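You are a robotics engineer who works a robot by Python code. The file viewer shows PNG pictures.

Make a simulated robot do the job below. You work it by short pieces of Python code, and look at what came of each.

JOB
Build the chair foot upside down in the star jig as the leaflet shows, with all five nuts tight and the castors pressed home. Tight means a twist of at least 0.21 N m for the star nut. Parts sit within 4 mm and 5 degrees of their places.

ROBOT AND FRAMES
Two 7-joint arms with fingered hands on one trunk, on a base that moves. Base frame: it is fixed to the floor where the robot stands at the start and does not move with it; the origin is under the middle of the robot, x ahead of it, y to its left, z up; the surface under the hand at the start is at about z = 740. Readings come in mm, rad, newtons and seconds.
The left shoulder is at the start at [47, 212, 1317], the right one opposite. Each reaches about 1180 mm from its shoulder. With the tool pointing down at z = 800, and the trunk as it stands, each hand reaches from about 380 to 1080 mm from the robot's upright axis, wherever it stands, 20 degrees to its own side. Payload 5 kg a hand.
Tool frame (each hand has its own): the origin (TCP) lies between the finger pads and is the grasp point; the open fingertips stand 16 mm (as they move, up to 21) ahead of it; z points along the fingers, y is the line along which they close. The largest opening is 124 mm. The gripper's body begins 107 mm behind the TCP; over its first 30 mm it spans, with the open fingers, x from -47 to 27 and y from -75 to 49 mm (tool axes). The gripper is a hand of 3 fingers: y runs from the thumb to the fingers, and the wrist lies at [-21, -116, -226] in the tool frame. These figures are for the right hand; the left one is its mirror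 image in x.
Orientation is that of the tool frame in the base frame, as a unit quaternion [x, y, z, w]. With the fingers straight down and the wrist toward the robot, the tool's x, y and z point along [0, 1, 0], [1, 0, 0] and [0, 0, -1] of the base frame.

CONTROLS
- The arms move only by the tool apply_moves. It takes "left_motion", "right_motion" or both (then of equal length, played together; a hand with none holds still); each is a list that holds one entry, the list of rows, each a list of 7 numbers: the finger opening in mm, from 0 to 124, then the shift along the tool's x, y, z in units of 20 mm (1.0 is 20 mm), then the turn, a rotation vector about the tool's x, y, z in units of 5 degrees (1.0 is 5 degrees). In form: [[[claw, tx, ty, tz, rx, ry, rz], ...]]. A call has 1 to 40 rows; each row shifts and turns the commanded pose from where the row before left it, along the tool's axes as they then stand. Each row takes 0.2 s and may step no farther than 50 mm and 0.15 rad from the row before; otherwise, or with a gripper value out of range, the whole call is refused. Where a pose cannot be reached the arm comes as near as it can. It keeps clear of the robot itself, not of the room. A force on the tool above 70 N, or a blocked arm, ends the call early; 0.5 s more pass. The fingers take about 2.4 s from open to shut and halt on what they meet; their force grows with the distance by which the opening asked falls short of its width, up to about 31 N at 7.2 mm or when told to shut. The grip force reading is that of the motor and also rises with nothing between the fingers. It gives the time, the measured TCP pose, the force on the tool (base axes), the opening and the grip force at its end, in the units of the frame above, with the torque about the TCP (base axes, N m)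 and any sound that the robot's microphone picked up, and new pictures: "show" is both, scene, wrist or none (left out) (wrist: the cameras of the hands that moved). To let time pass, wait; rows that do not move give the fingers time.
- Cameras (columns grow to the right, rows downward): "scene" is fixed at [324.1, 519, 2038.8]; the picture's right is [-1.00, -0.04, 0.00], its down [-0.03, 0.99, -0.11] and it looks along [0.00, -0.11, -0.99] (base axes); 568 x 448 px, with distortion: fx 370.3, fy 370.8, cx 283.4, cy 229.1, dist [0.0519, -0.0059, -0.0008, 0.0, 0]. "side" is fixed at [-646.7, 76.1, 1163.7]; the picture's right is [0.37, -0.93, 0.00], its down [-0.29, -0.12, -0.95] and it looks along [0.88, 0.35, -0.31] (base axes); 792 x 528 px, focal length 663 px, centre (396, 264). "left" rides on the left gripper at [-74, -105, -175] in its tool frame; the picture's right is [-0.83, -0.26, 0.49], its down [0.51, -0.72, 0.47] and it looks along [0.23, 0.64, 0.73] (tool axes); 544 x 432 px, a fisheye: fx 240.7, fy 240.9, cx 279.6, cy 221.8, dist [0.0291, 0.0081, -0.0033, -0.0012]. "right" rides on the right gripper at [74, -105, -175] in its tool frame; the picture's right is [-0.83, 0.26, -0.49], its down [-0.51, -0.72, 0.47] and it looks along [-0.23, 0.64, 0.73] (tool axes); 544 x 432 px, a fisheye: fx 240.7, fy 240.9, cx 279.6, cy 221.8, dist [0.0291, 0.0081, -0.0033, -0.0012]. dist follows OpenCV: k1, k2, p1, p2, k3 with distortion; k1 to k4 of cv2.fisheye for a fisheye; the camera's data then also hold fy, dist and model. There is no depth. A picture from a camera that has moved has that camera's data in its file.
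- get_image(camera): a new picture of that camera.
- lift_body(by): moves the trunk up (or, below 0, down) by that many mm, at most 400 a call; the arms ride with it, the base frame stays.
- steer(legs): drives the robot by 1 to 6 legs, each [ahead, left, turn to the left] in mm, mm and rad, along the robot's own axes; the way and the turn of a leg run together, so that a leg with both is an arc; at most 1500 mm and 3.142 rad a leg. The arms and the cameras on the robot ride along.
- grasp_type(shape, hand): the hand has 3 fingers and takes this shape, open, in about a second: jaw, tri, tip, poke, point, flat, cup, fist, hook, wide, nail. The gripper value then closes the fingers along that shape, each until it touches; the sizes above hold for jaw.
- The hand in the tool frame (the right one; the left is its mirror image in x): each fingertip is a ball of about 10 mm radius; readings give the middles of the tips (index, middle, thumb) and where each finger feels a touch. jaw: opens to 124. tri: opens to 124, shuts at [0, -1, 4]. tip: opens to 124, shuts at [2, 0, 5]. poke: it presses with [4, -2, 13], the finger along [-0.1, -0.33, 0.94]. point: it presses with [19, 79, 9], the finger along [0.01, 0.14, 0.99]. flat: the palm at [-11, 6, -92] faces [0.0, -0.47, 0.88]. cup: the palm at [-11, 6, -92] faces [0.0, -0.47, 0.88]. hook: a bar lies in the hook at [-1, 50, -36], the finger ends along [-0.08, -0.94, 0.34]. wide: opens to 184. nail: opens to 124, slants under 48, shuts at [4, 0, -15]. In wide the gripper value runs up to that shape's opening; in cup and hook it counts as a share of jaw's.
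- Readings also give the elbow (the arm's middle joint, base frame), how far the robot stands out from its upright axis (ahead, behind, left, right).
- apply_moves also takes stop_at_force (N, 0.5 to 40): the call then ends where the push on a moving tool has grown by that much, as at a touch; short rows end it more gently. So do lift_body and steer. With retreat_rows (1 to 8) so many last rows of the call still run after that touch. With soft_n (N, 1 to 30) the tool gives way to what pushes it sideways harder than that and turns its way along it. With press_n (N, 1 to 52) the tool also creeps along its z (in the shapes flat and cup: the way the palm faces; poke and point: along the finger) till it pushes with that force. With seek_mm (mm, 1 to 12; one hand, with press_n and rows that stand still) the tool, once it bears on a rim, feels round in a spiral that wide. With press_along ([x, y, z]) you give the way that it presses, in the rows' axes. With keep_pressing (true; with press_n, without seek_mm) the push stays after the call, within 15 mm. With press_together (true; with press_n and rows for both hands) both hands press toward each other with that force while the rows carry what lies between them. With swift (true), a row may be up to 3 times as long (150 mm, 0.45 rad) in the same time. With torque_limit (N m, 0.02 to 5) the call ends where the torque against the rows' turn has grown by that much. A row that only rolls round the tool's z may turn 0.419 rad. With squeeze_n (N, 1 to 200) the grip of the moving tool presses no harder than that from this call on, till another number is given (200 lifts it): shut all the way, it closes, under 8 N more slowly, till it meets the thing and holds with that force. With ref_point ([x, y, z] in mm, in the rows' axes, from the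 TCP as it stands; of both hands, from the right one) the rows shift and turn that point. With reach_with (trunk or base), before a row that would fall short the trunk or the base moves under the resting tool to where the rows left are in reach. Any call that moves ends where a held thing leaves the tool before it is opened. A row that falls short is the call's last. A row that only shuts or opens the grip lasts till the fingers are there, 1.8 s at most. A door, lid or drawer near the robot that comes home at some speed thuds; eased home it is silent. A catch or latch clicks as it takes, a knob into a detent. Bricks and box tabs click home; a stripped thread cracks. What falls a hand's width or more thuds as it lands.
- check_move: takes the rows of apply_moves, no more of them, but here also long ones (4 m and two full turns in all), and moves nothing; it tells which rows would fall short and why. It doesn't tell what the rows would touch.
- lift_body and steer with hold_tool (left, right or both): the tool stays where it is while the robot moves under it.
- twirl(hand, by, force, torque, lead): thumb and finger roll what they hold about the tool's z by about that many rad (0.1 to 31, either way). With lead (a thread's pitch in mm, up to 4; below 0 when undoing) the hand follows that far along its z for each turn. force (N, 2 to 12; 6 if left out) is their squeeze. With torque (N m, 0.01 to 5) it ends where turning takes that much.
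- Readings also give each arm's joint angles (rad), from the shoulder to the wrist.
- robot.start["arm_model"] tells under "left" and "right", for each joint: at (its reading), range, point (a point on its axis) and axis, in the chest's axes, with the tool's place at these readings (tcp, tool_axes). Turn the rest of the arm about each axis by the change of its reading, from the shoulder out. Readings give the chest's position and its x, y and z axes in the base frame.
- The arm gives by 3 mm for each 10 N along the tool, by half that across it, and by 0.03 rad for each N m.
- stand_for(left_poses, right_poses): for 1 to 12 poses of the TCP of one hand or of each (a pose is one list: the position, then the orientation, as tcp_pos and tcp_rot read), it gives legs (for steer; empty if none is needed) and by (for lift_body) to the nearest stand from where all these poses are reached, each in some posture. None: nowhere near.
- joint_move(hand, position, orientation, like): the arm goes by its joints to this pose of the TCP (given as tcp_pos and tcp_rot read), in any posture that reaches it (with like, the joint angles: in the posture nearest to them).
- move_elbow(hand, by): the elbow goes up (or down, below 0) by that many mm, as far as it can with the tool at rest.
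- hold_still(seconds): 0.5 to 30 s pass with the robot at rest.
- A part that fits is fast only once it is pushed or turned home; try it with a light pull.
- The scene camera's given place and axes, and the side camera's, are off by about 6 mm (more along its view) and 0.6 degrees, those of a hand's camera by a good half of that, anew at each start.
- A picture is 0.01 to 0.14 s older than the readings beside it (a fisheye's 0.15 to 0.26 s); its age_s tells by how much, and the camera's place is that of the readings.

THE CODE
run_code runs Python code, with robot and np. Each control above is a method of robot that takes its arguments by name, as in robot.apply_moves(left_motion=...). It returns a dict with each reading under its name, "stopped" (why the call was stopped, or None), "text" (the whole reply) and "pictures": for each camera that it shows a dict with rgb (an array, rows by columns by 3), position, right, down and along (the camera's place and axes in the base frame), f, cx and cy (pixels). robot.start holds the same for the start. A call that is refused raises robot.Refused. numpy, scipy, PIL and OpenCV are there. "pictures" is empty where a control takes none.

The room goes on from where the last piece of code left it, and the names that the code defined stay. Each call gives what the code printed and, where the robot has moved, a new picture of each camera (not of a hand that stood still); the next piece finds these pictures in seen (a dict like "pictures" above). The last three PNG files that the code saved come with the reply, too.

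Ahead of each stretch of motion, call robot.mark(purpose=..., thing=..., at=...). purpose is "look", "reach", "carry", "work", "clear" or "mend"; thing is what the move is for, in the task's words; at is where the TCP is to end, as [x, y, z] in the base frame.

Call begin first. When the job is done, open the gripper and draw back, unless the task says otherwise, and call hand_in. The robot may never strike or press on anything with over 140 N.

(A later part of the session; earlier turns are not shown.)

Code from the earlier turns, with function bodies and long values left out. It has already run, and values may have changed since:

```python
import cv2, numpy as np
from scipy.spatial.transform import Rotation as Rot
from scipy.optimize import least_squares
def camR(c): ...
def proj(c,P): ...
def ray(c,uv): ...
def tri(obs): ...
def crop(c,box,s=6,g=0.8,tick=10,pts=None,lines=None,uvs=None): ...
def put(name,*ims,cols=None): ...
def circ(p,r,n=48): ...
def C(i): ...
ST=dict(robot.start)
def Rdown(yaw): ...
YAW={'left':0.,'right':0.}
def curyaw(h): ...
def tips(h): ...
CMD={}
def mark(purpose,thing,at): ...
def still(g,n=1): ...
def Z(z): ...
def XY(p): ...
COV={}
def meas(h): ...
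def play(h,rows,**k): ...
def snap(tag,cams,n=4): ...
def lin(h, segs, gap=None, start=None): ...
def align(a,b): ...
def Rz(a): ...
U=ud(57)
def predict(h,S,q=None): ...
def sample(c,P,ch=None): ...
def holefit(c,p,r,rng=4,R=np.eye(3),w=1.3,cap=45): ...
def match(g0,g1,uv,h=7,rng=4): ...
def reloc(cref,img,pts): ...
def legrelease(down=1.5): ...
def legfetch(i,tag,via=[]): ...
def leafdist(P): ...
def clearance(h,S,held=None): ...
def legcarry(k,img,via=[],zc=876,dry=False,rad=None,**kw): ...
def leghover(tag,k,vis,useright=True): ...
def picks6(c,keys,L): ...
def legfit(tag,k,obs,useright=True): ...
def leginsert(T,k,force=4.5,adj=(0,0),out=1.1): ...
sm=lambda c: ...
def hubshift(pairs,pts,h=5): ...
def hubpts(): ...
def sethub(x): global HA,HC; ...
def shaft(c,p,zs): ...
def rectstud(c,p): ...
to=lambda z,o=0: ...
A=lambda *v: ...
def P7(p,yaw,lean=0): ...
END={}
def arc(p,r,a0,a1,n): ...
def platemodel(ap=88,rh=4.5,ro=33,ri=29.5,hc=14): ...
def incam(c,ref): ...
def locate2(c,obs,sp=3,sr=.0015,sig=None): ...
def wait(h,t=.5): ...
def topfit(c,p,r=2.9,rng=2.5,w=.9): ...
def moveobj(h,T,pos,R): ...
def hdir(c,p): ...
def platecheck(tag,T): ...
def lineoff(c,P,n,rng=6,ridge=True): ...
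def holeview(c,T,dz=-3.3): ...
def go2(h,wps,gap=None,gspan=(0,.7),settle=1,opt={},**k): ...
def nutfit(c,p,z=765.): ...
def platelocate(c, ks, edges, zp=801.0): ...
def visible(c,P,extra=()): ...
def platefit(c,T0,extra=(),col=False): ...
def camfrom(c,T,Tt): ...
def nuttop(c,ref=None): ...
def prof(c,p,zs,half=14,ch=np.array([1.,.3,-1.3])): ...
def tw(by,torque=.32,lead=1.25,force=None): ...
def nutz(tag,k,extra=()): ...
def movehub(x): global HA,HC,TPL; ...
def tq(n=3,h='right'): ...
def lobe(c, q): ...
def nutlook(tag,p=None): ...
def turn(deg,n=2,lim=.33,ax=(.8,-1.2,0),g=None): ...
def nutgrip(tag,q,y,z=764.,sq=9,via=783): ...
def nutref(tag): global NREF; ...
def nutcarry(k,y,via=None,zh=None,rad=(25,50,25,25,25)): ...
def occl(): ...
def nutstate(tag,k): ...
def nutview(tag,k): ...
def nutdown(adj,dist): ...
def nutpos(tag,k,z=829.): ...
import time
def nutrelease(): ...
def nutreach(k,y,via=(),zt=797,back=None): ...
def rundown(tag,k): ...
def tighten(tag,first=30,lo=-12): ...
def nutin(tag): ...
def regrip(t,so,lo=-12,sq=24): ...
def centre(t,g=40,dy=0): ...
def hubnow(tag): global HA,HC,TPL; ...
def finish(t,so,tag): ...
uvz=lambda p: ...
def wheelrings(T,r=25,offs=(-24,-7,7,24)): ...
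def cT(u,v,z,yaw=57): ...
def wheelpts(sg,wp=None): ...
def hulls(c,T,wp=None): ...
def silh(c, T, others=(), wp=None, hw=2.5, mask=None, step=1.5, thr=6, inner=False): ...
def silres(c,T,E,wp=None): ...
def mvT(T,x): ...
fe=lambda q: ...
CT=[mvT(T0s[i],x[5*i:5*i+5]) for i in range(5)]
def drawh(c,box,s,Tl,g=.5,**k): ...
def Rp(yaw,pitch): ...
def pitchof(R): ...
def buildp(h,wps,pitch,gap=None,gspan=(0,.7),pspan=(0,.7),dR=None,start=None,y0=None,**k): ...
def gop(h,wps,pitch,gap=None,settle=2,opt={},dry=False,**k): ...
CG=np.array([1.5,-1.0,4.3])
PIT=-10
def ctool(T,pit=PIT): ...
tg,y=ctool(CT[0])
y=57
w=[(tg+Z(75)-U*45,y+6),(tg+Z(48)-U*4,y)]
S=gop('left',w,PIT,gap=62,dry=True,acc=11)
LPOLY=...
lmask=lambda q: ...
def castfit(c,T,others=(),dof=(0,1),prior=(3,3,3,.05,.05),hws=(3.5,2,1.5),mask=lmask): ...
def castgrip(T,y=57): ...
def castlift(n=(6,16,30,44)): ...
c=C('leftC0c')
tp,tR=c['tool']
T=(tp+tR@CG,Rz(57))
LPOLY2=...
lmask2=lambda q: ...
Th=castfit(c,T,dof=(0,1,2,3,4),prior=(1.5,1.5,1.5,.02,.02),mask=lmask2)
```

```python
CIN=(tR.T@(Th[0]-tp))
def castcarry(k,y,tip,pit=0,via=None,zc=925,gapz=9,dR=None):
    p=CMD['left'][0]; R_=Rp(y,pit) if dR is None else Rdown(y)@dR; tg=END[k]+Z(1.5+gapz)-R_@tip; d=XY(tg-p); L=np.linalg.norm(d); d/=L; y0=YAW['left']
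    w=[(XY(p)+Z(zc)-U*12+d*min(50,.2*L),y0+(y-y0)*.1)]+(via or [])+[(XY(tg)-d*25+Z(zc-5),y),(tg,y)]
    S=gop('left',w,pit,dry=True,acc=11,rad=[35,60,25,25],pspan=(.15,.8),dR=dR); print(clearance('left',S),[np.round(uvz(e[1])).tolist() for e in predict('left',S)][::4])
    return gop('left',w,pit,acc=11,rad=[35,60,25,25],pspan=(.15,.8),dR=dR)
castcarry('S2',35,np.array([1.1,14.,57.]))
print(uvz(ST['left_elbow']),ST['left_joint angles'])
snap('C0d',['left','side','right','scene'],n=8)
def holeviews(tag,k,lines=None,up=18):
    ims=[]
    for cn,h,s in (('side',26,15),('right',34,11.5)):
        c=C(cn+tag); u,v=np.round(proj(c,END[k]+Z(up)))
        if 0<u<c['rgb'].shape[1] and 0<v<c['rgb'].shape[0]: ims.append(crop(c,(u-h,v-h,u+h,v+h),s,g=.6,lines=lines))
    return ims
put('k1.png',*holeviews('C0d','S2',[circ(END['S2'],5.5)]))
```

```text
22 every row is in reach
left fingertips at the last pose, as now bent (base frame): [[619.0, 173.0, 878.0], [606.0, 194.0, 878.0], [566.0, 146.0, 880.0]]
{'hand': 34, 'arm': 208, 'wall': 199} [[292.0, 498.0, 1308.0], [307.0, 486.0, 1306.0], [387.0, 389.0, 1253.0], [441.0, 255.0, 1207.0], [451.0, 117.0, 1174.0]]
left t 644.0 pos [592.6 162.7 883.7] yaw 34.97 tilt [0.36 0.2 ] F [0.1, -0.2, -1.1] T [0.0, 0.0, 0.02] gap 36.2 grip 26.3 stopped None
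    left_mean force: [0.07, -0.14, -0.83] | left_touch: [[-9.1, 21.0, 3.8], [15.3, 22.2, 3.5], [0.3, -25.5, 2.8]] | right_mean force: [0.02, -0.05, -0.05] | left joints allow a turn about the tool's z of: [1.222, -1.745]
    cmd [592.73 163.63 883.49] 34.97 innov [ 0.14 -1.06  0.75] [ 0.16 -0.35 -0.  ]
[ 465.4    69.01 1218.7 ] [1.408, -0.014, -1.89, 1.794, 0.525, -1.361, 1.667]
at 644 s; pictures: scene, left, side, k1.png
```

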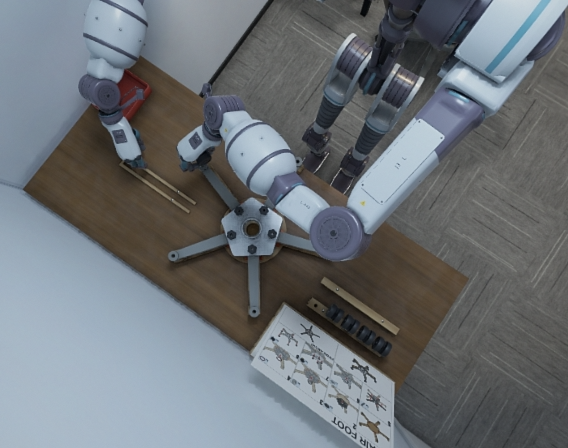

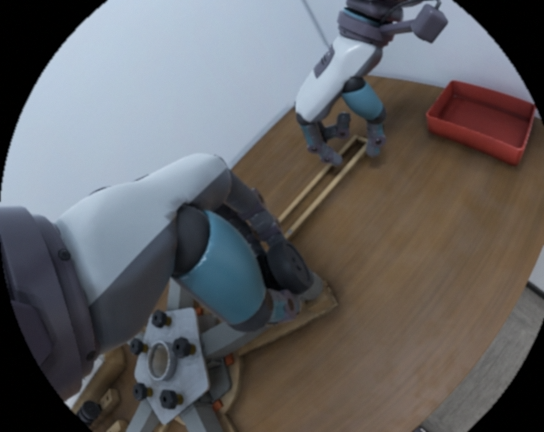

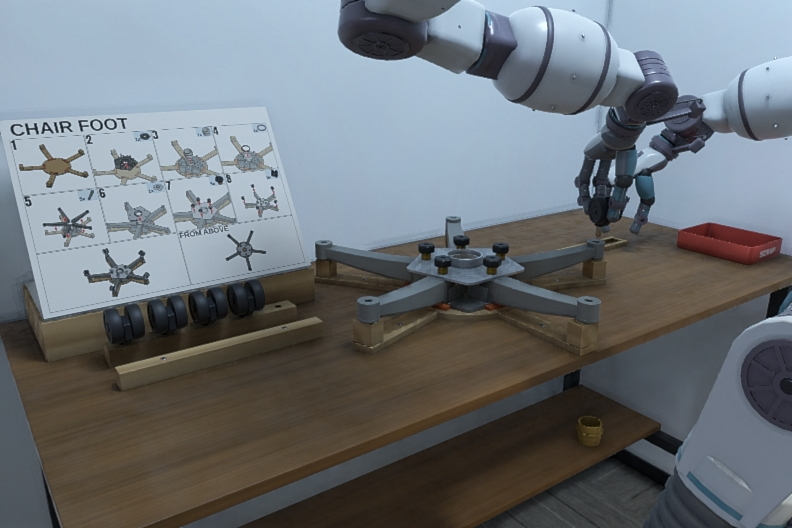

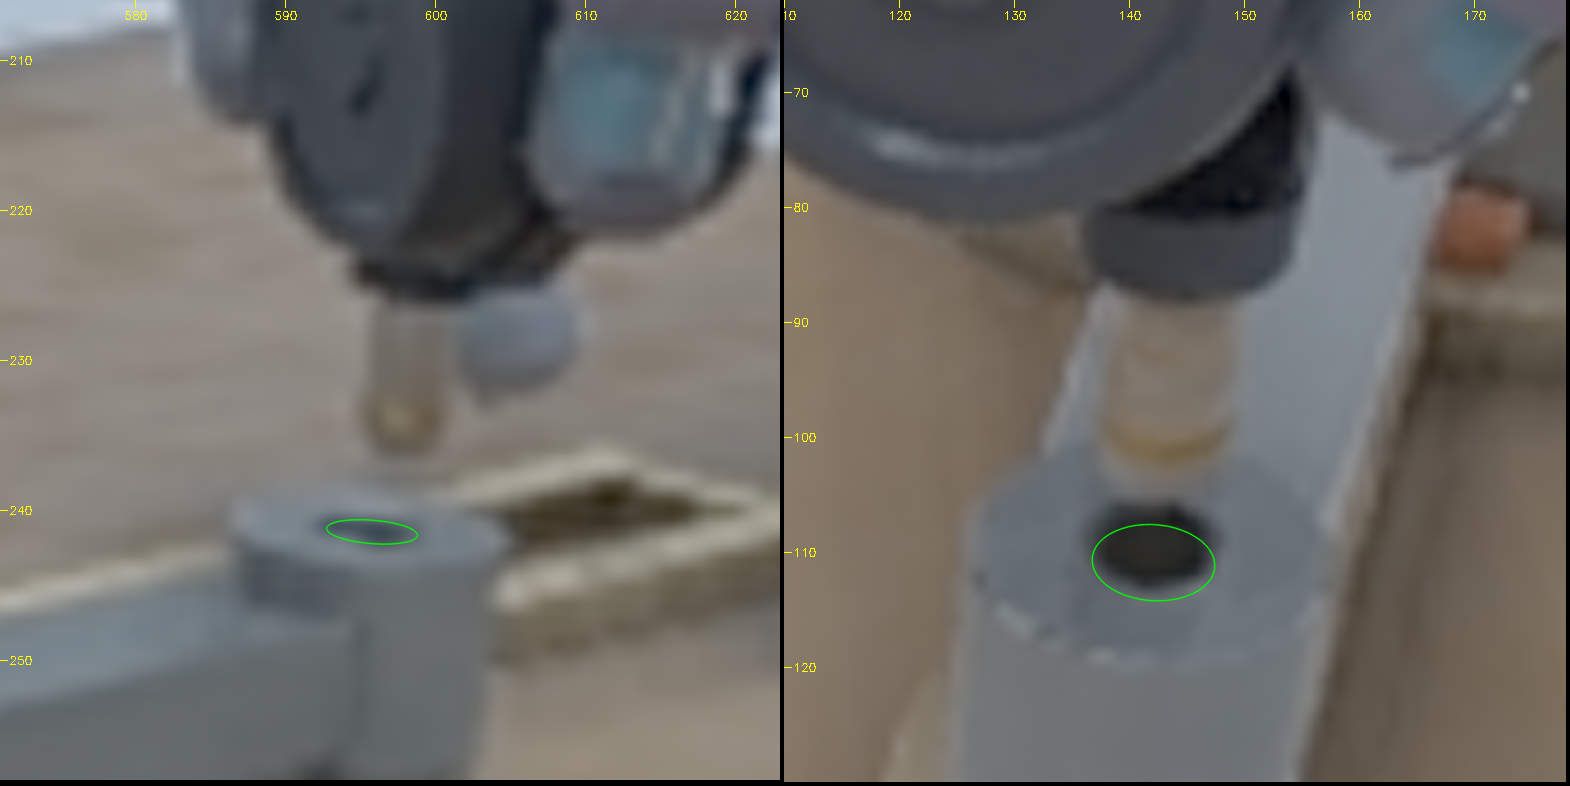

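```python
def stemaxis(views):
    N=[];B=[]
    for c,uv0,uv1 in views:
        n=np.cross(ray(c,uv0),ray(c,uv1)); n/=np.linalg.norm(n); N.append(n); B.append(n@c['position'])
    N=np.array(N);B=np.array(B); at=lambda z: np.r_[np.linalg.solve(N[:,:2],B-N[:,2]*z),z]; return at
def adjcam(c,P,uv):
    # turn the camera a little so that P falls on uv
    a=(P-c['position']); dR=align(ray(c,uv),a/np.linalg.norm(a)); o=dict(c); o.pop('raw',None); o['right'],o['down'],o['along']=(dR@camR(c)).T; return o
cs,cr=C('sideC0d'),C('rightC0d')
hs=proj(cs,holefit(cs,END['S2'],5.5,rng=3,w=2)[0]); hr=proj(cr,holefit(cr,END['S2'],5.5,rng=4,w=1.5)[0]); print(hs,hr)
cs2,cr2=adjcam(cs,END['S2'],hs),adjcam(cr,END['S2'],hr)
at=stemaxis([(cs2,(598.4,226.5),(597.7,234.5)),(cr2,(144.3,88.5),(143.0,101.3))])
P,res=tri([(cs2,(597.7,233.6)),(cr2,(143.2,98.3))]); print('ring',P-END['S2'],res)
d=at(850)-at(826); d/=np.linalg.norm(d); print('tip',at(826)-END['S2'],'lean of top',np.degrees(d[:2]))
c=C('leftC0d'); tp,tR=c['tool']; Th=castfit(c,(tp+tR@CIN,Rz(35)),dof=(0,1,2,3,4),prior=(1.5,1.5,1.5,.02,.02),mask=lmask2); print('axle in tool',tR.T@(Th[0]-tp),'ring in tool',tR.T@(P-tp),'stem dir in tool',tR.T@-d)
Tw=castfit(cr2,(Th[0]-Z(2),Th[1]),dof=(0,1,2),prior=(2,2,2,.02,.02),mask=None); print('axle-ring',Rz(35).T@(Tw[0]-P))
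L=[circ(at(z),5) for z in (826,P[2],850)]+[circ(END['S2'],5.5)]
put('k1.png',crop(cs2,(575,205,620,250),16,g=.6,lines=L),drawh(cr2,(95,25,180,125),8,[Tw],g=.6,lines=L))
```

```text
[595.33 241.36] [142.17 109.34]
ring [ 1.43 -2.62 15.29] [array([-0.1, -0.1]), array([-0.2,  0.2])]
tip [ 2.53 -2.9  10.44] lean of top [-5.16  0.14]
castor fit n 45 med 0.16 shift uvz [ 0.11  0.78 -0.61] [-0.62  0.52]
axle in tool [ 1.83 -2.62  2.57] ring in tool [-1.23 13.8  52.87] stem dir in tool [-0.05  0.07  1.  ]
castor fit n 107 med 0.21 shift uvz [-1.18  0.26  1.3 ] [0. 0.]
axle-ring [-17.84   2.9   49.51]
at 644 s; pictures: k1.png
```

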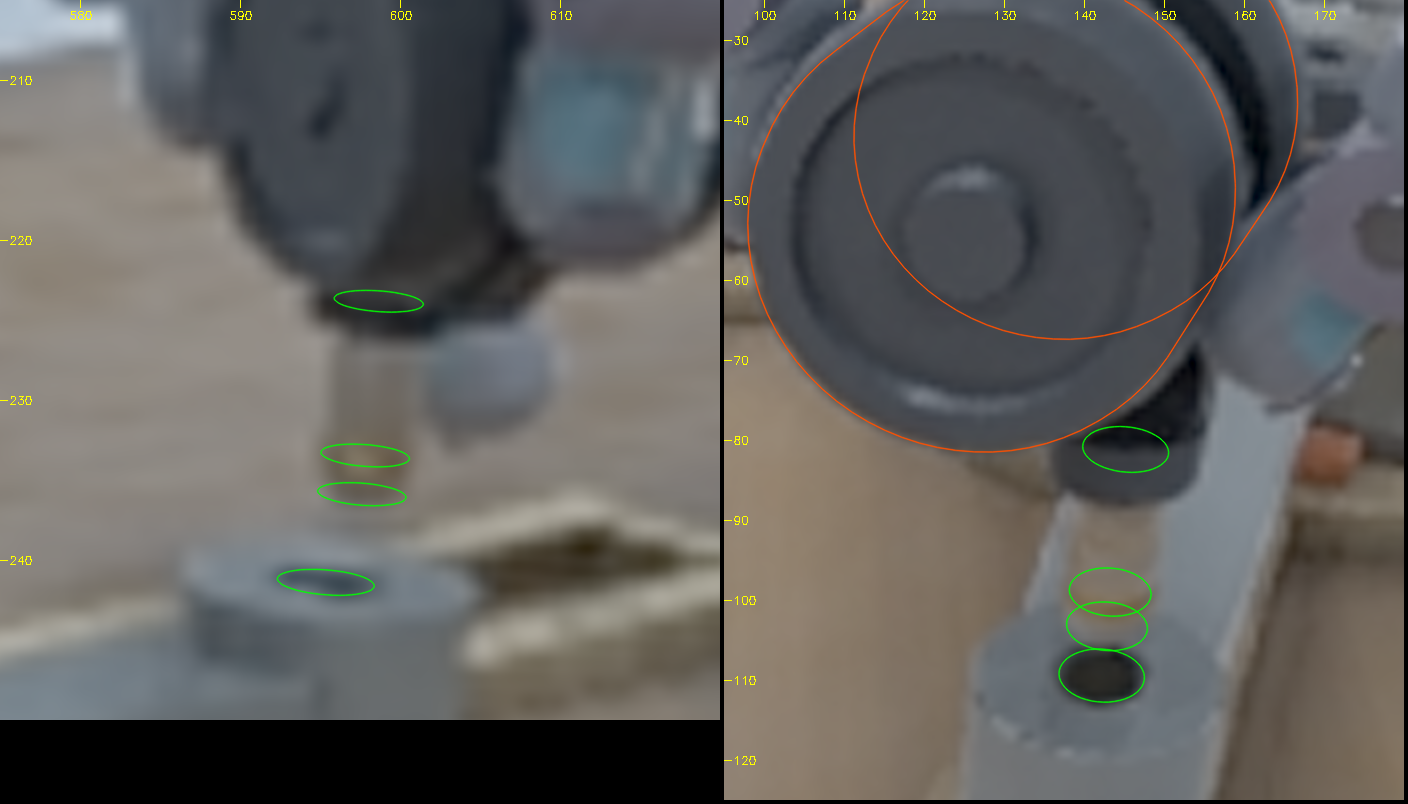

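```python
def cyl(c,p,r,zs,rng=5,w=None):
    # lateral place of an upright cylinder of radius r near p
    d,n=hdir(c,p); px=np.linalg.norm(p-c['position'])/c['f']; w=w or max(.7,.55*px); o=np.arange(-rng,rng+.01,.1); sc=[]
    for t in o:
        P=np.array([[XY(p)+Z(z)+(t+s)*n for z in zs] for s in (-r-w,-r+w,r-w,r+w)]); v=np.stack([sample(c,P,ch) for ch in np.eye(3)],-1).mean(1)
        a,b=np.linalg.norm(v[0]-v[1]),np.linalg.norm(v[2]-v[3]); sc.append(np.sqrt(a)+np.sqrt(b))
    j=int(np.argmax(sc)); return o[j],round(float(sc[j]),1)
H_=END['S2']
for c in (cs2,cr2):
    print(c['cam'],hdir(c,H_)[1],[(z,cyl(c,H_,5,np.arange(z-1.5,z+1.6,.5))) for z in (828,831,835,839,842)],'collar',cyl(c,H_,8.7,np.arange(846,850,.5)),'boss',[cyl(c,H_,17.2,np.arange(z-2,z+2,.5)) for z in (810,795)])
def jointcast(T,cams,masks,prior=(3,3,3,.06,.04)):
    x=np.zeros(5)
    for hw in (2.5,1.5):
        E=[silh(c,mvT(T,x),(),None,hw,m) for c,m in zip(cams,masks)]
        s=least_squares(lambda z: np.concatenate([silres(c,mvT(T,z),e)/.3 for c,e in zip(cams,E)]+[z/np.array(prior)]),x,loss='cauchy',x_scale=[1,1,1,.03,.03]); x=s.x
    print([len(e) for e in E],'med %.2f'%(np.median(np.abs(s.fun))*.3),x[:3],'roll,yaw',np.degrees(x[3:])); return mvT(T,x)
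Tj=jointcast((Tw[0],Rz(35)),[cs2,cr2],[lambda q:q[0]<606,None]); print('ring-axle',Tj[1].T@(P-Tj[0]))
put('k1.png',drawh(cs2,(575,190,630,250),14,[Tj],g=.6,lines=[np.array([H_,H_+Z(50)])]),drawh(cr2,(95,15,180,125),7.5,[Tj],g=.6,lines=[np.array([H_,H_+Z(50)])]))
```

```text
side [-0.08  1.    0.  ] [(828, (np.float64(-3.300000000000006), 11.8)), (831, (np.float64(-3.1000000000000068), 13.0)), (835, (np.float64(-2.9000000000000075), 10.0)), (839, (np.float64(-3.7000000000000046), 10.3)), (842, (np.float64(-3.1000000000000068), 9.7))] collar (np.float64(-4.100000000000003), 12.6) boss [(np.float64(0.09999999999998188), 12.9), (np.float64(0.6999999999999797), 6.9)]
right [-0.7  -0.72  0.  ] [(828, (np.float64(0.49999999999998046), 8.2)), (831, (np.float64(4.9999999999999645), 8.4)), (835, (np.float64(1.0999999999999783), 8.4)), (839, (np.float64(3.49999999999997), 10.0)), (842, (np.float64(1.499999999999977), 9.4))] collar (np.float64(1.5999999999999766), 14.0) boss [(np.float64(-0.20000000000001705), 10.4), (np.float64(-1.7763568394002505e-14), 10.4)]
[27, 103] med 0.22 [ 2.35 -1.67  1.51] roll,yaw [-1.6  2.1]
ring-axle [ 16.88   0.62 -51.02]
at 644 s; pictures: k1.png
```

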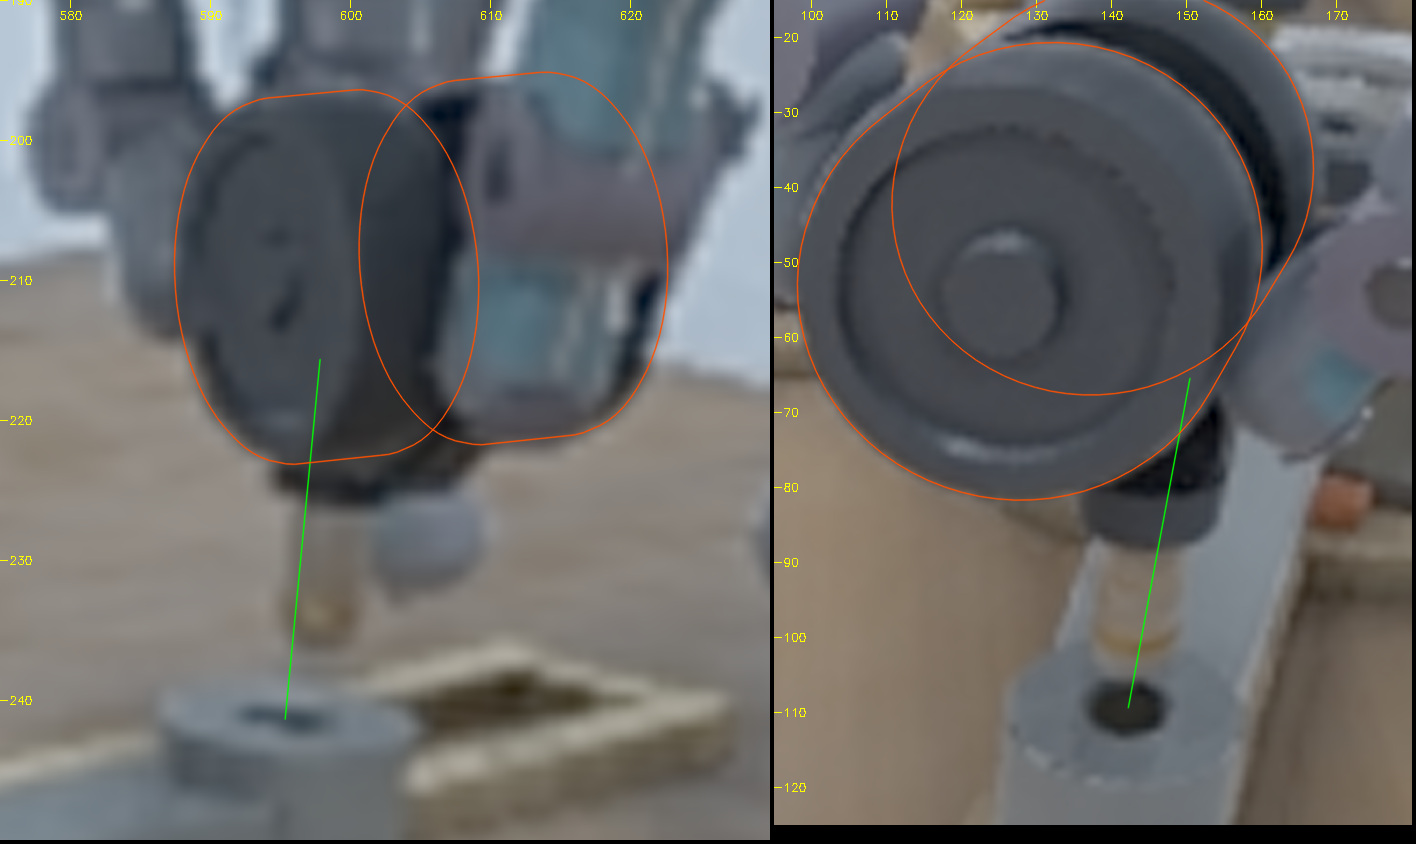

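```python
def castalign(tip,lean,k,gap=3.):
    p,R=CMD['left']; dR=align(np.array([lean[0],lean[1],1.]),np.array([0,0,1.])); return END[k]+Z(gap)+dR@(p-tip),dR@R
tip=END['S2']+[2.41,-2.97,11.3]
q,Rq=castalign(tip,(-.048,-.034),'S2'); print(q-CMD['left'][0],pitchof(Rq))
mark('carry','castor',q-Z(26)); z0=meas('left')[0][2]
rows=lin('left',[(q+Z(2),Rq,2),(q,Rq,1),(q-Z(27),Rq,9)])
r=play('left',rows,stop_at_force=6); print('tip below boss top',q[2]-3-meas('left')[0][2])
snap('C0e',['side','right','left'],n=6)
put('k1.png',*holeviews('C0e','S2',[circ(END['S2'],5.5)],up=14))
```

```text
[ 0.32  4.91 -7.55] 3.289054605778363
left t 646.2 pos [592.1 168.2 866.3] yaw 35.07 tilt [-2.54 -1.91] F [1.3, 0.5, -0.4] T [0.03, 0.04, 0.01] gap 30.6 grip 10.0 stopped stopped in row 8 (left hand): the force on the tool changed by as much as was asked; the commanded pose now lies on the row's line, as far along as the tool got
    left_touch: [[-8.3, 21.0, 4.8], [13.0, 19.4, 8.9], [-0.7, -23.0, 2.6]] | left joints allow a turn about the tool's z of: [1.047, -1.745] | stopped in row 8 (left hand): the force on the tool changed by as much as was asked; the commanded pose now lies on the row's line, as far along as the tool got
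    cmd [592.68 169.59 865.94] 35.07 innov [-0.38  1.05 17.  ] [ 0.08 -0.17  0.06]
tip below boss top 7.003725113813971
at 646 s; pictures: scene, left, side, k1.png
```

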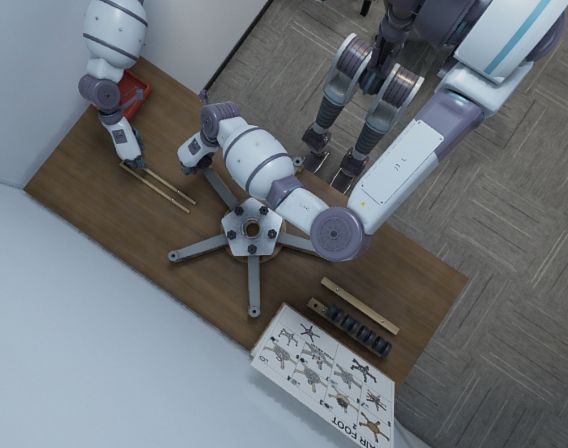

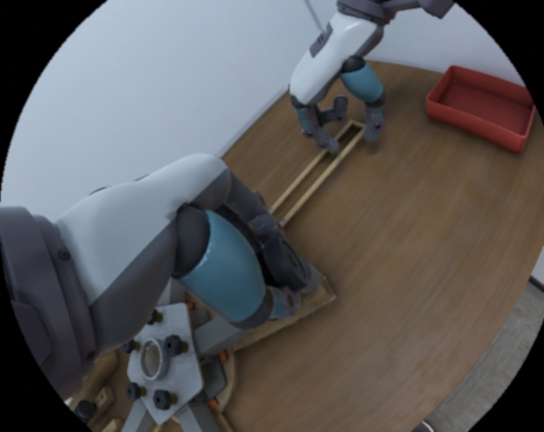

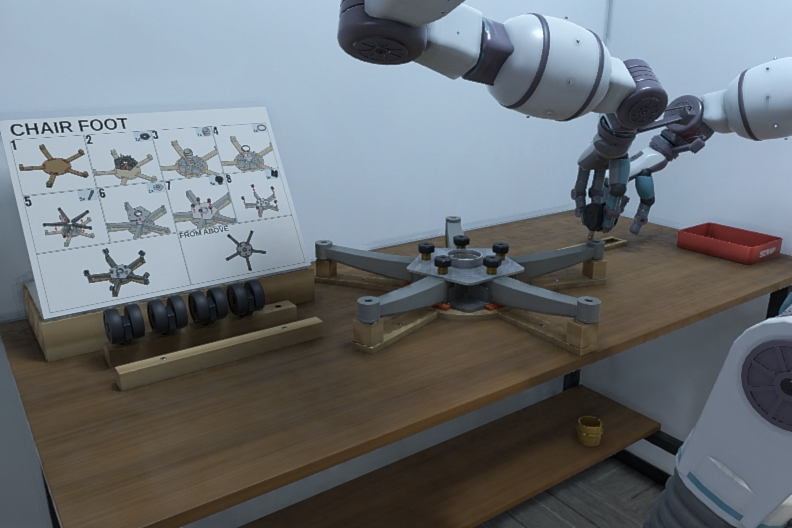

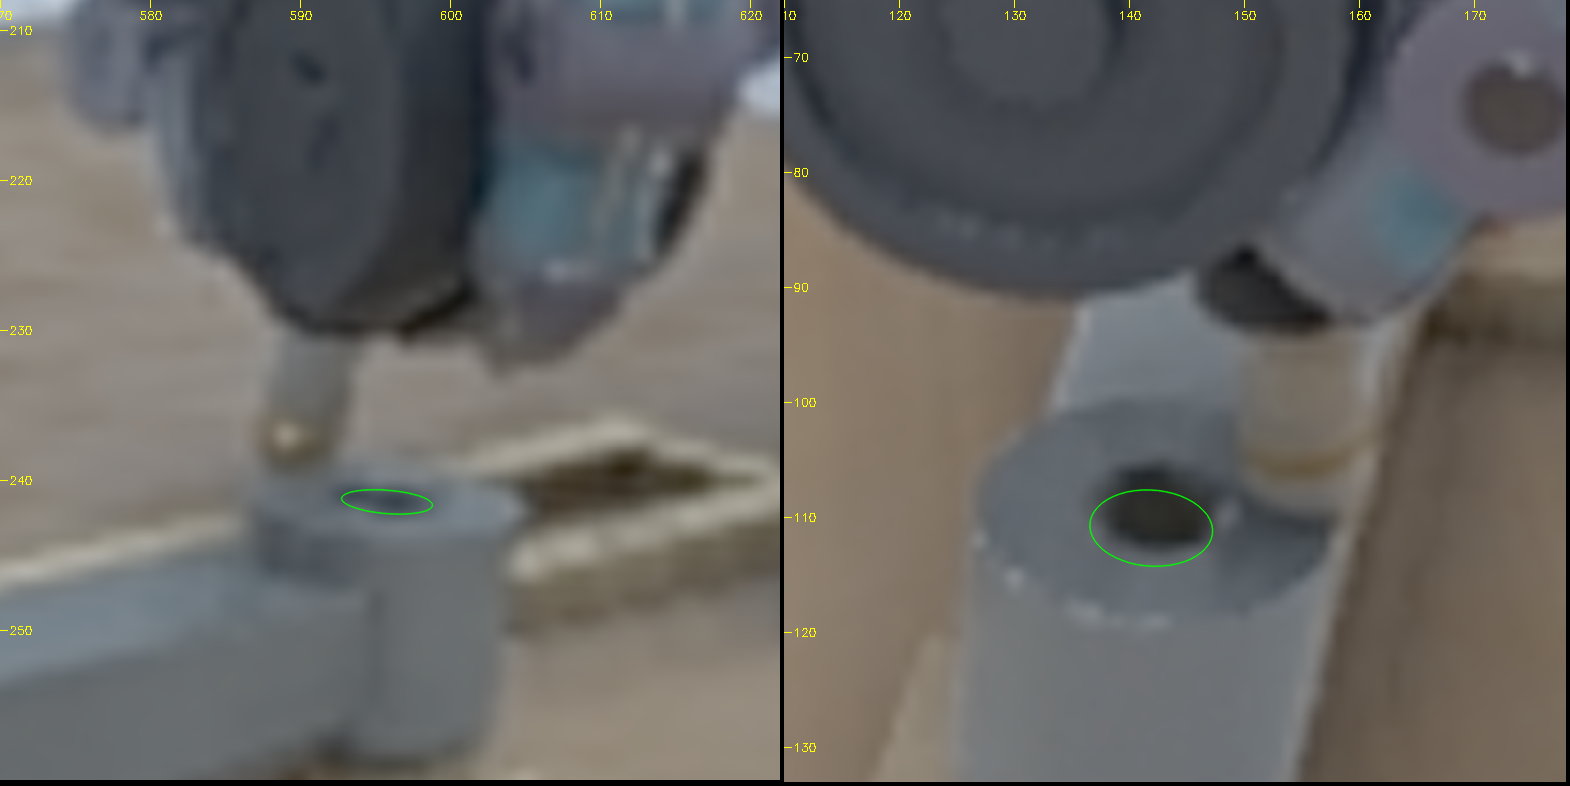

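```python
print(ST['left_fingertips'])
p,R=CMD['left']; mark('mend','castor',p+Z(6))
play('left',lin('left',[(p+Z(6),R,2)])+still(30,2)); print(ST['left_fingertips'])
snap('C0f',['side','right','left'],n=8)
cs2,cr2=adjcam(C('sideC0f'),END['S2'],hs),adjcam(C('rightC0f'),END['S2'],hr)
put('k1.png',crop(cs2,(565,180,630,250),12,g=.6),crop(cr2,(95,5,195,125),7,g=.6),crop(C('leftC0f'),(235,205,335,330),6,g=.5))
```

```text
[[-8.1, 23.5, 4.3], [15.8, 23.0, 4.7], [0.2, -27.9, 3.7]]
left t 647.5 pos [592.6 169.8 871.3] yaw 35.07 tilt [-2.54 -1.91] F [-0.5, 0.0, 0.0] T [0.0, 0.05, 0.0] gap 29.7 grip 3.8 stopped None
    left_mean force: [0.15, 0.07, -0.87] | left_touch: [[-7.6, 22.4, 5.0], [13.7, 19.6, 8.1], [0.5, -22.6, 2.9]] | right_mean force: [0.06, 0.55, -0.46] | left joints allow a turn about the tool's z of: [1.047, -1.745]
    cmd [592.34 169.53 871.49] 35.07 innov [-0.66 -0.13 -0.87] [-0.08 -0.02 -0.01]
[[-9.3, 24.9, 4.1], [15.1, 23.7, 4.8], [0.2, -27.9, 3.7]]
at 647 s; pictures: scene, left, side
```

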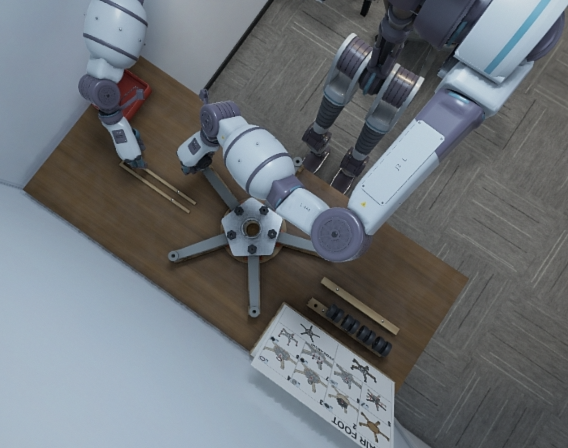

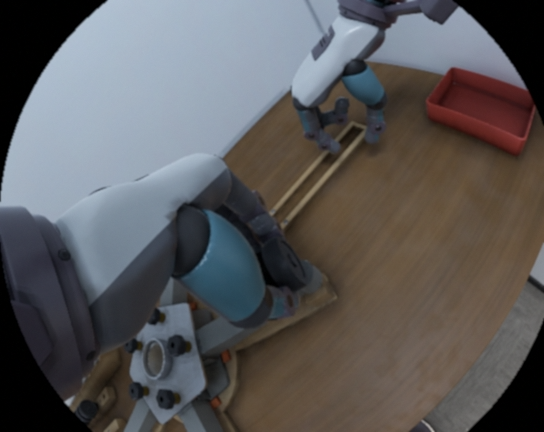

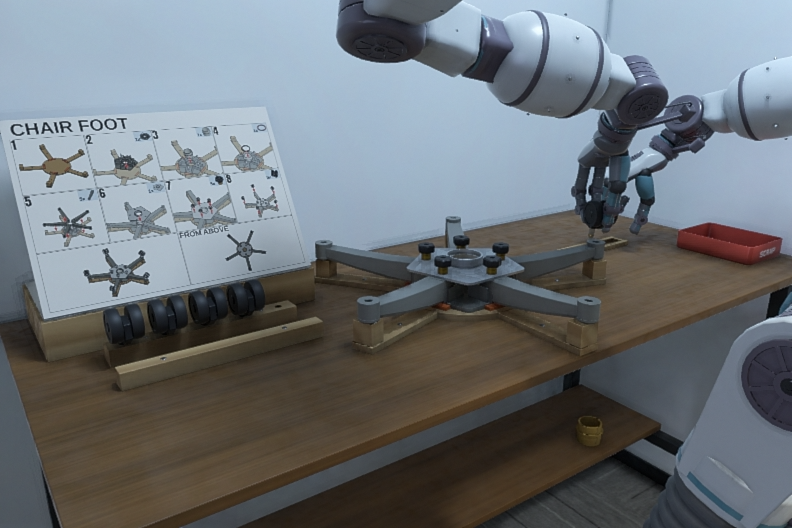

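```python
_n=[0]
def show(*ims,cols=None):
    _n[0]+=1; put('v%03d.png'%_n[0],*ims,cols=cols); time.sleep(.05)
show(crop(cs2,(565,180,630,250),12,g=.6),crop(cr2,(95,5,195,125),7,g=.6))
show(crop(C('leftC0f'),(235,205,335,330),6,g=.5),crop(C('leftC0d'),(235,205,335,330),6,g=.5),crop(C('rightC0d'),(60,0,195,125),6,g=.6))
```

```text
at 647 s; pictures: v001.png
```

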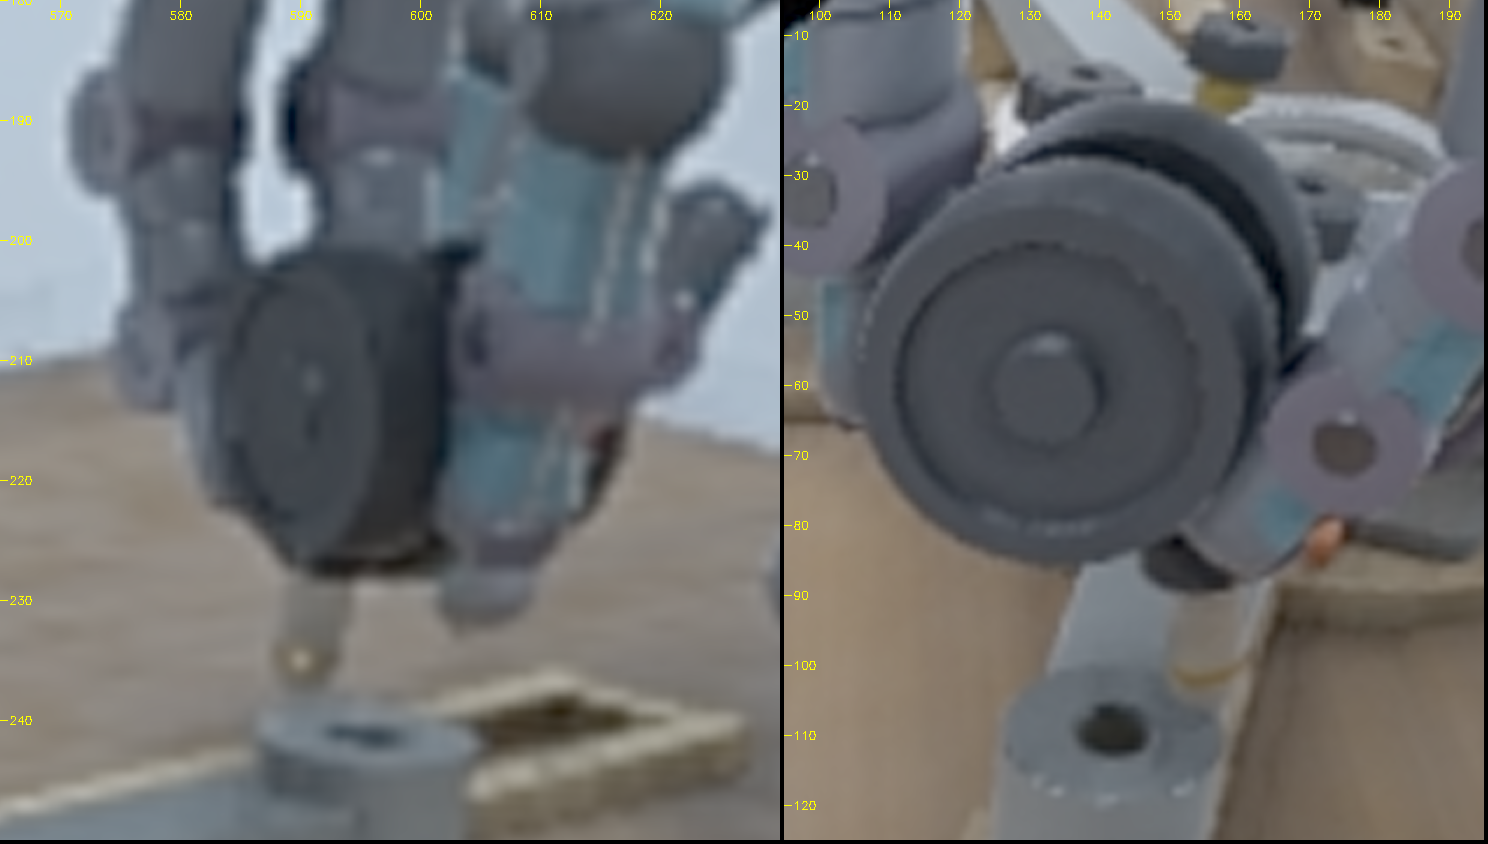

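```python
play('left',still(0,1)+still(0,2),squeeze_n=8); print(ST['left_fingertips'])
snap('C0g',['side','right'],n=10)
cs2,cr2=adjcam(C('sideC0g'),END['S2'],hs),adjcam(C('rightC0g'),END['S2'],hr)
show(crop(cs2,(570,195,615,250),15,g=.6),crop(cr2,(100,15,185,122),8,g=.6))
```

```text
left t 648.2 pos [592.5 169.9 871.3] yaw 35.07 tilt [-2.54 -1.91] F [0.6, 0.1, -1.0] T [0.06, 0.01, 0.0] gap 31.3 grip 7.5 stopped None
    left_mean force: [-0.11, -0.16, -0.8] | left_touch: [[-7.8, 21.4, 4.7], [13.9, 19.6, 6.9], [0.7, -23.5, 2.2]] | right_mean force: [-0.33, 0.14, -0.21] | left joints allow a turn about the tool's z of: [1.047, -1.745]
    cmd [592.21 169.53 871.35] 35.07 innov [-0.37 -0.01 -0.4 ] [-0.05 -0.01 -0.01]
[[-9.3, 24.9, 4.1], [15.8, 24.2, 4.3], [0.2, -27.9, 3.7]]
at 648 s; pictures: scene, side, v003.png
```

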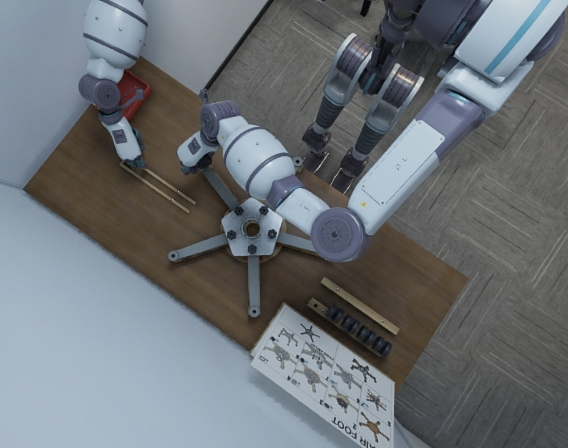

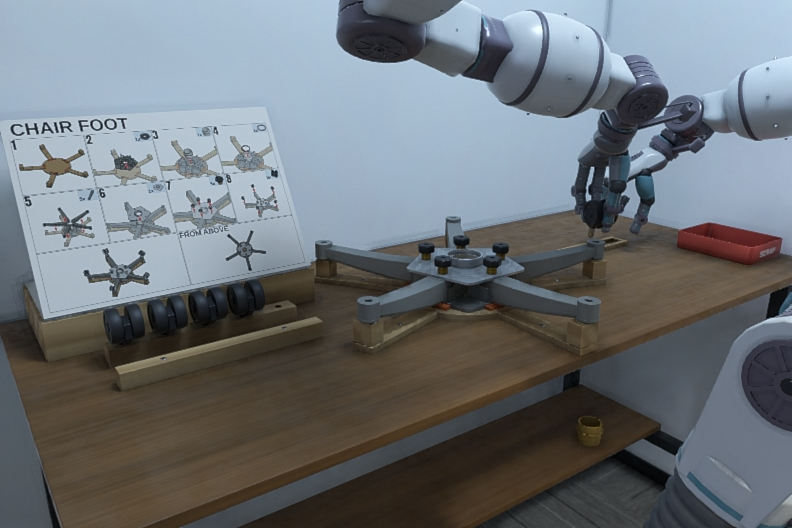

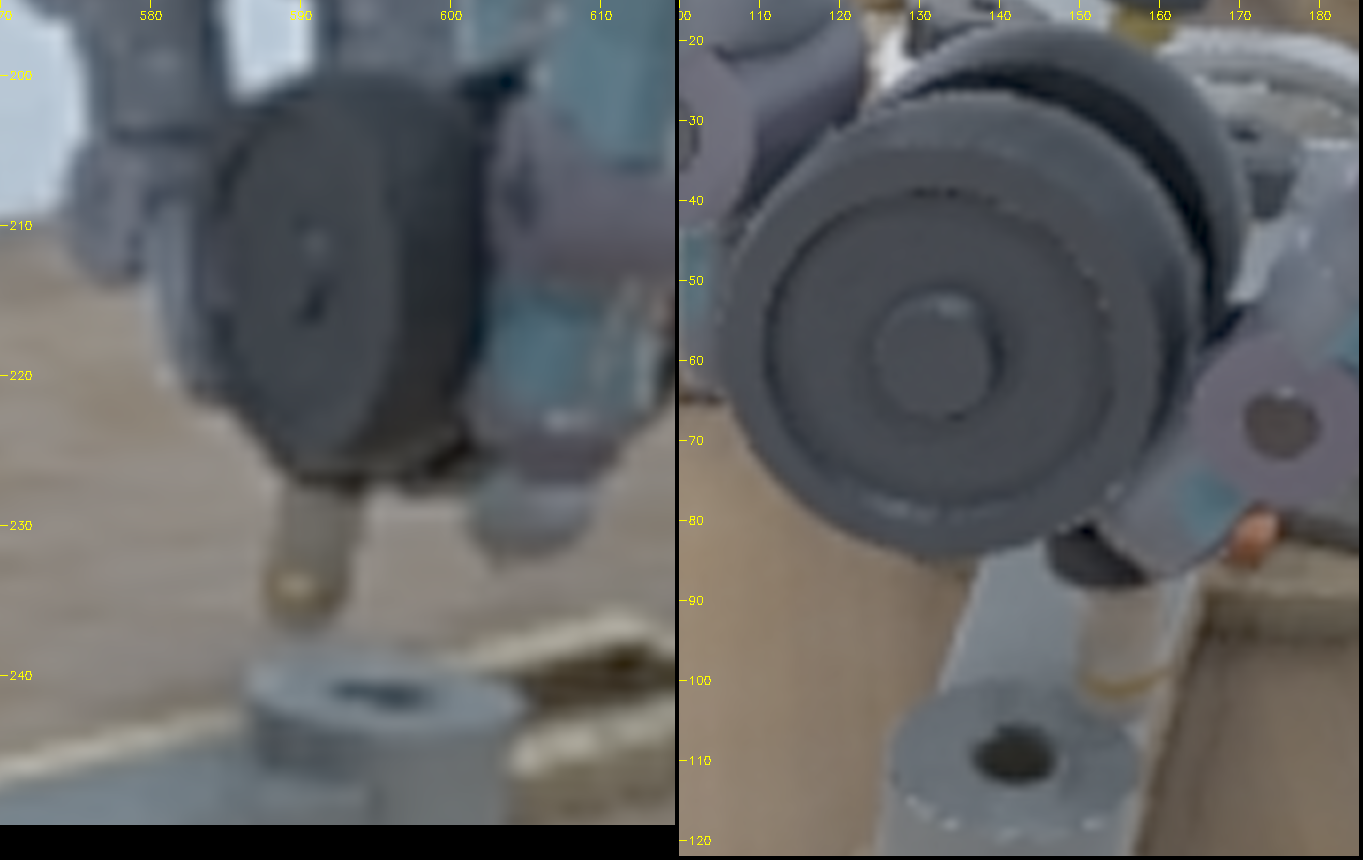

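```python
RING=np.array([14.,0,-51.8]); TIPC=np.array([14.,0,-55.8])
def castpose(Tj,P):
    # pitch from the ring; roll from wheels and ring together
    v=Tj[1].T@(P-Tj[0]); pit=np.arctan2(v[0],-v[2])-np.arctan2(RING[0],-RING[2]); rol=np.arctan2(v[1],np.hypot(v[0],v[2]))*.6
    R=Tj[1]@Rot.from_rotvec([rol,0,0]).as_matrix()@Rot.from_rotvec([0,-pit,0]).as_matrix()
    print('ring-axle',v,'len %.1f'%np.linalg.norm(v),'pitch %.1f'%np.degrees(pit),'lean',np.degrees(R[:2,2])); return (P-R@RING,R)
P,res=tri([(cs2,(590.3,234.3)),(cr2,(155.9,98.3))]); print(P-END['S2'],res)
T0=(END['S2']+[-12,0,63],Rz(35))
cap,res=tri([(cs2,(590.3,212.5)),(cr2,(137,53))]); 
Tj=(P+Rz(35)@[-22,0,48],Rz(35))
for it in range(3): Tj=jointcast(Tj,[cs2,cr2],[lambda q:q[0]<602 and q[1]>216 or q[1]<202 and q[0]<600,lambda q:not(q[0]>150 and q[1]>52) and q[0]>112],prior=(4,4,4,.05,.05))
Tc=castpose(Tj,P); H_=END['S2']
L=[circ((0,0,0),5)@Tc[1].T+Tc[0]+Tc[1]@[14,0,z] for z in (-55.8,-51.8,-36)]
show(drawh(cs2,(570,195,615,250),15,[Tj],g=.6,lines=L),drawh(cr2,(100,15,185,122),8,[Tj],g=.6,lines=L))
```

```text
[ 5.03 11.22 11.84] [array([-0.2, -0.2]), array([-0.4,  0.4])]
[19, 64] med 0.18 [-3.13 -0.5  -1.89] roll,yaw [ 2.07 -0.36]
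[17, 68] med 0.14 [-0.48  0.33 -0.33] roll,yaw [ 0.54 -0.47]
[16, 67] med 0.15 [-0.16  0.11 -0.07] roll,yaw [ 0.18 -0.22]
ring-axle [ 25.19  -3.88 -45.56] len 52.2 pitch 13.8 lean [-11.19  -7.81]
at 648 s; pictures: v004.png
```

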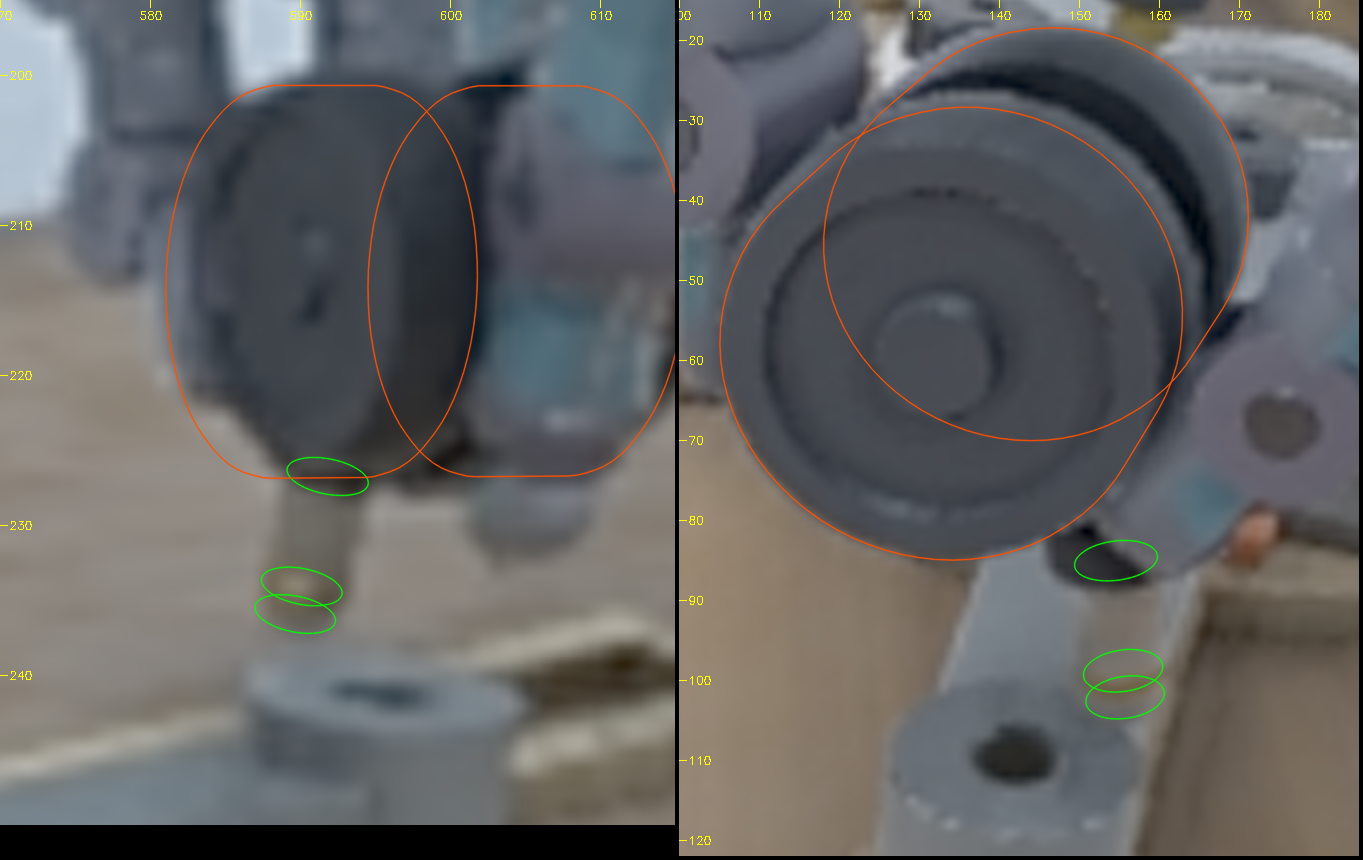

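```python
import inspect
snap('C0h',['side','right','left','scene'],3)
tip0=Tc[0]+Tc[1]@TIPC
print(tip0-END['S2'], ST['left_fingertips'], ST['left_opening'] if 'left_opening' in ST else list(ST.keys()))
ims=holeviews('C0h','S2')
print([i.shape for i in ims])
show(*ims)
print(hs,hr)
```

```text
[ 5.81 11.77  7.96] [[-9.3, 24.9, 4.1], [15.8, 24.2, 4.3], [0.2, -27.9, 3.7]] ['stopped', 'text', 't', 'left_tcp_pos', 'left_tcp_rot', 'left_wrist_force', 'left_torque', 'left_finger_gap', 'left_grip_force', 'left_shape', 'left_fingertips', 'left_joint angles', 'left_elbow', 'right_tcp_pos', 'right_tcp_rot', 'right_wrist_force', 'right_torque', 'right_finger_gap', 'right_grip_force', 'right_shape', 'right_fingertips', 'right_joint angles', 'right_elbow', 'trunk travel left (down, up)', 'robot x, y, heading', 'stands out', 'chest position', 'chest axes', 'pictures', 'arm_model', "right joints allow a turn about the tool's z of", 'right_touch', 'left_mean force', 'right_mean force', 'stopped in row 8 (right hand)', "left joints allow a turn about the tool's z of", 'left_touch', 'stopped in row 11 (left hand)', 'stopped in row 6 (right hand)', 'stopped in row 17 (left hand)', 'stopped in row 10 (left hand)', 'stopped in row 13 (left hand)', 'stopped in row 6 (left hand)', 'stopped in row 18 (left hand)', 'stopped in row 16 (left hand)', 'stopped in row 5 (right hand)', 'stopped in row 11 (right hand)', 'stopped in row 3 (right hand)', 'fingers rolled', 'strokes', 'stopped in row 7 (right hand)', 'stopped in row 8 (left hand)']
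[(780, 780, 3), (782, 782, 3)]
[595.33 241.36] [142.17 109.34]
at 648 s; pictures: v005.png
```

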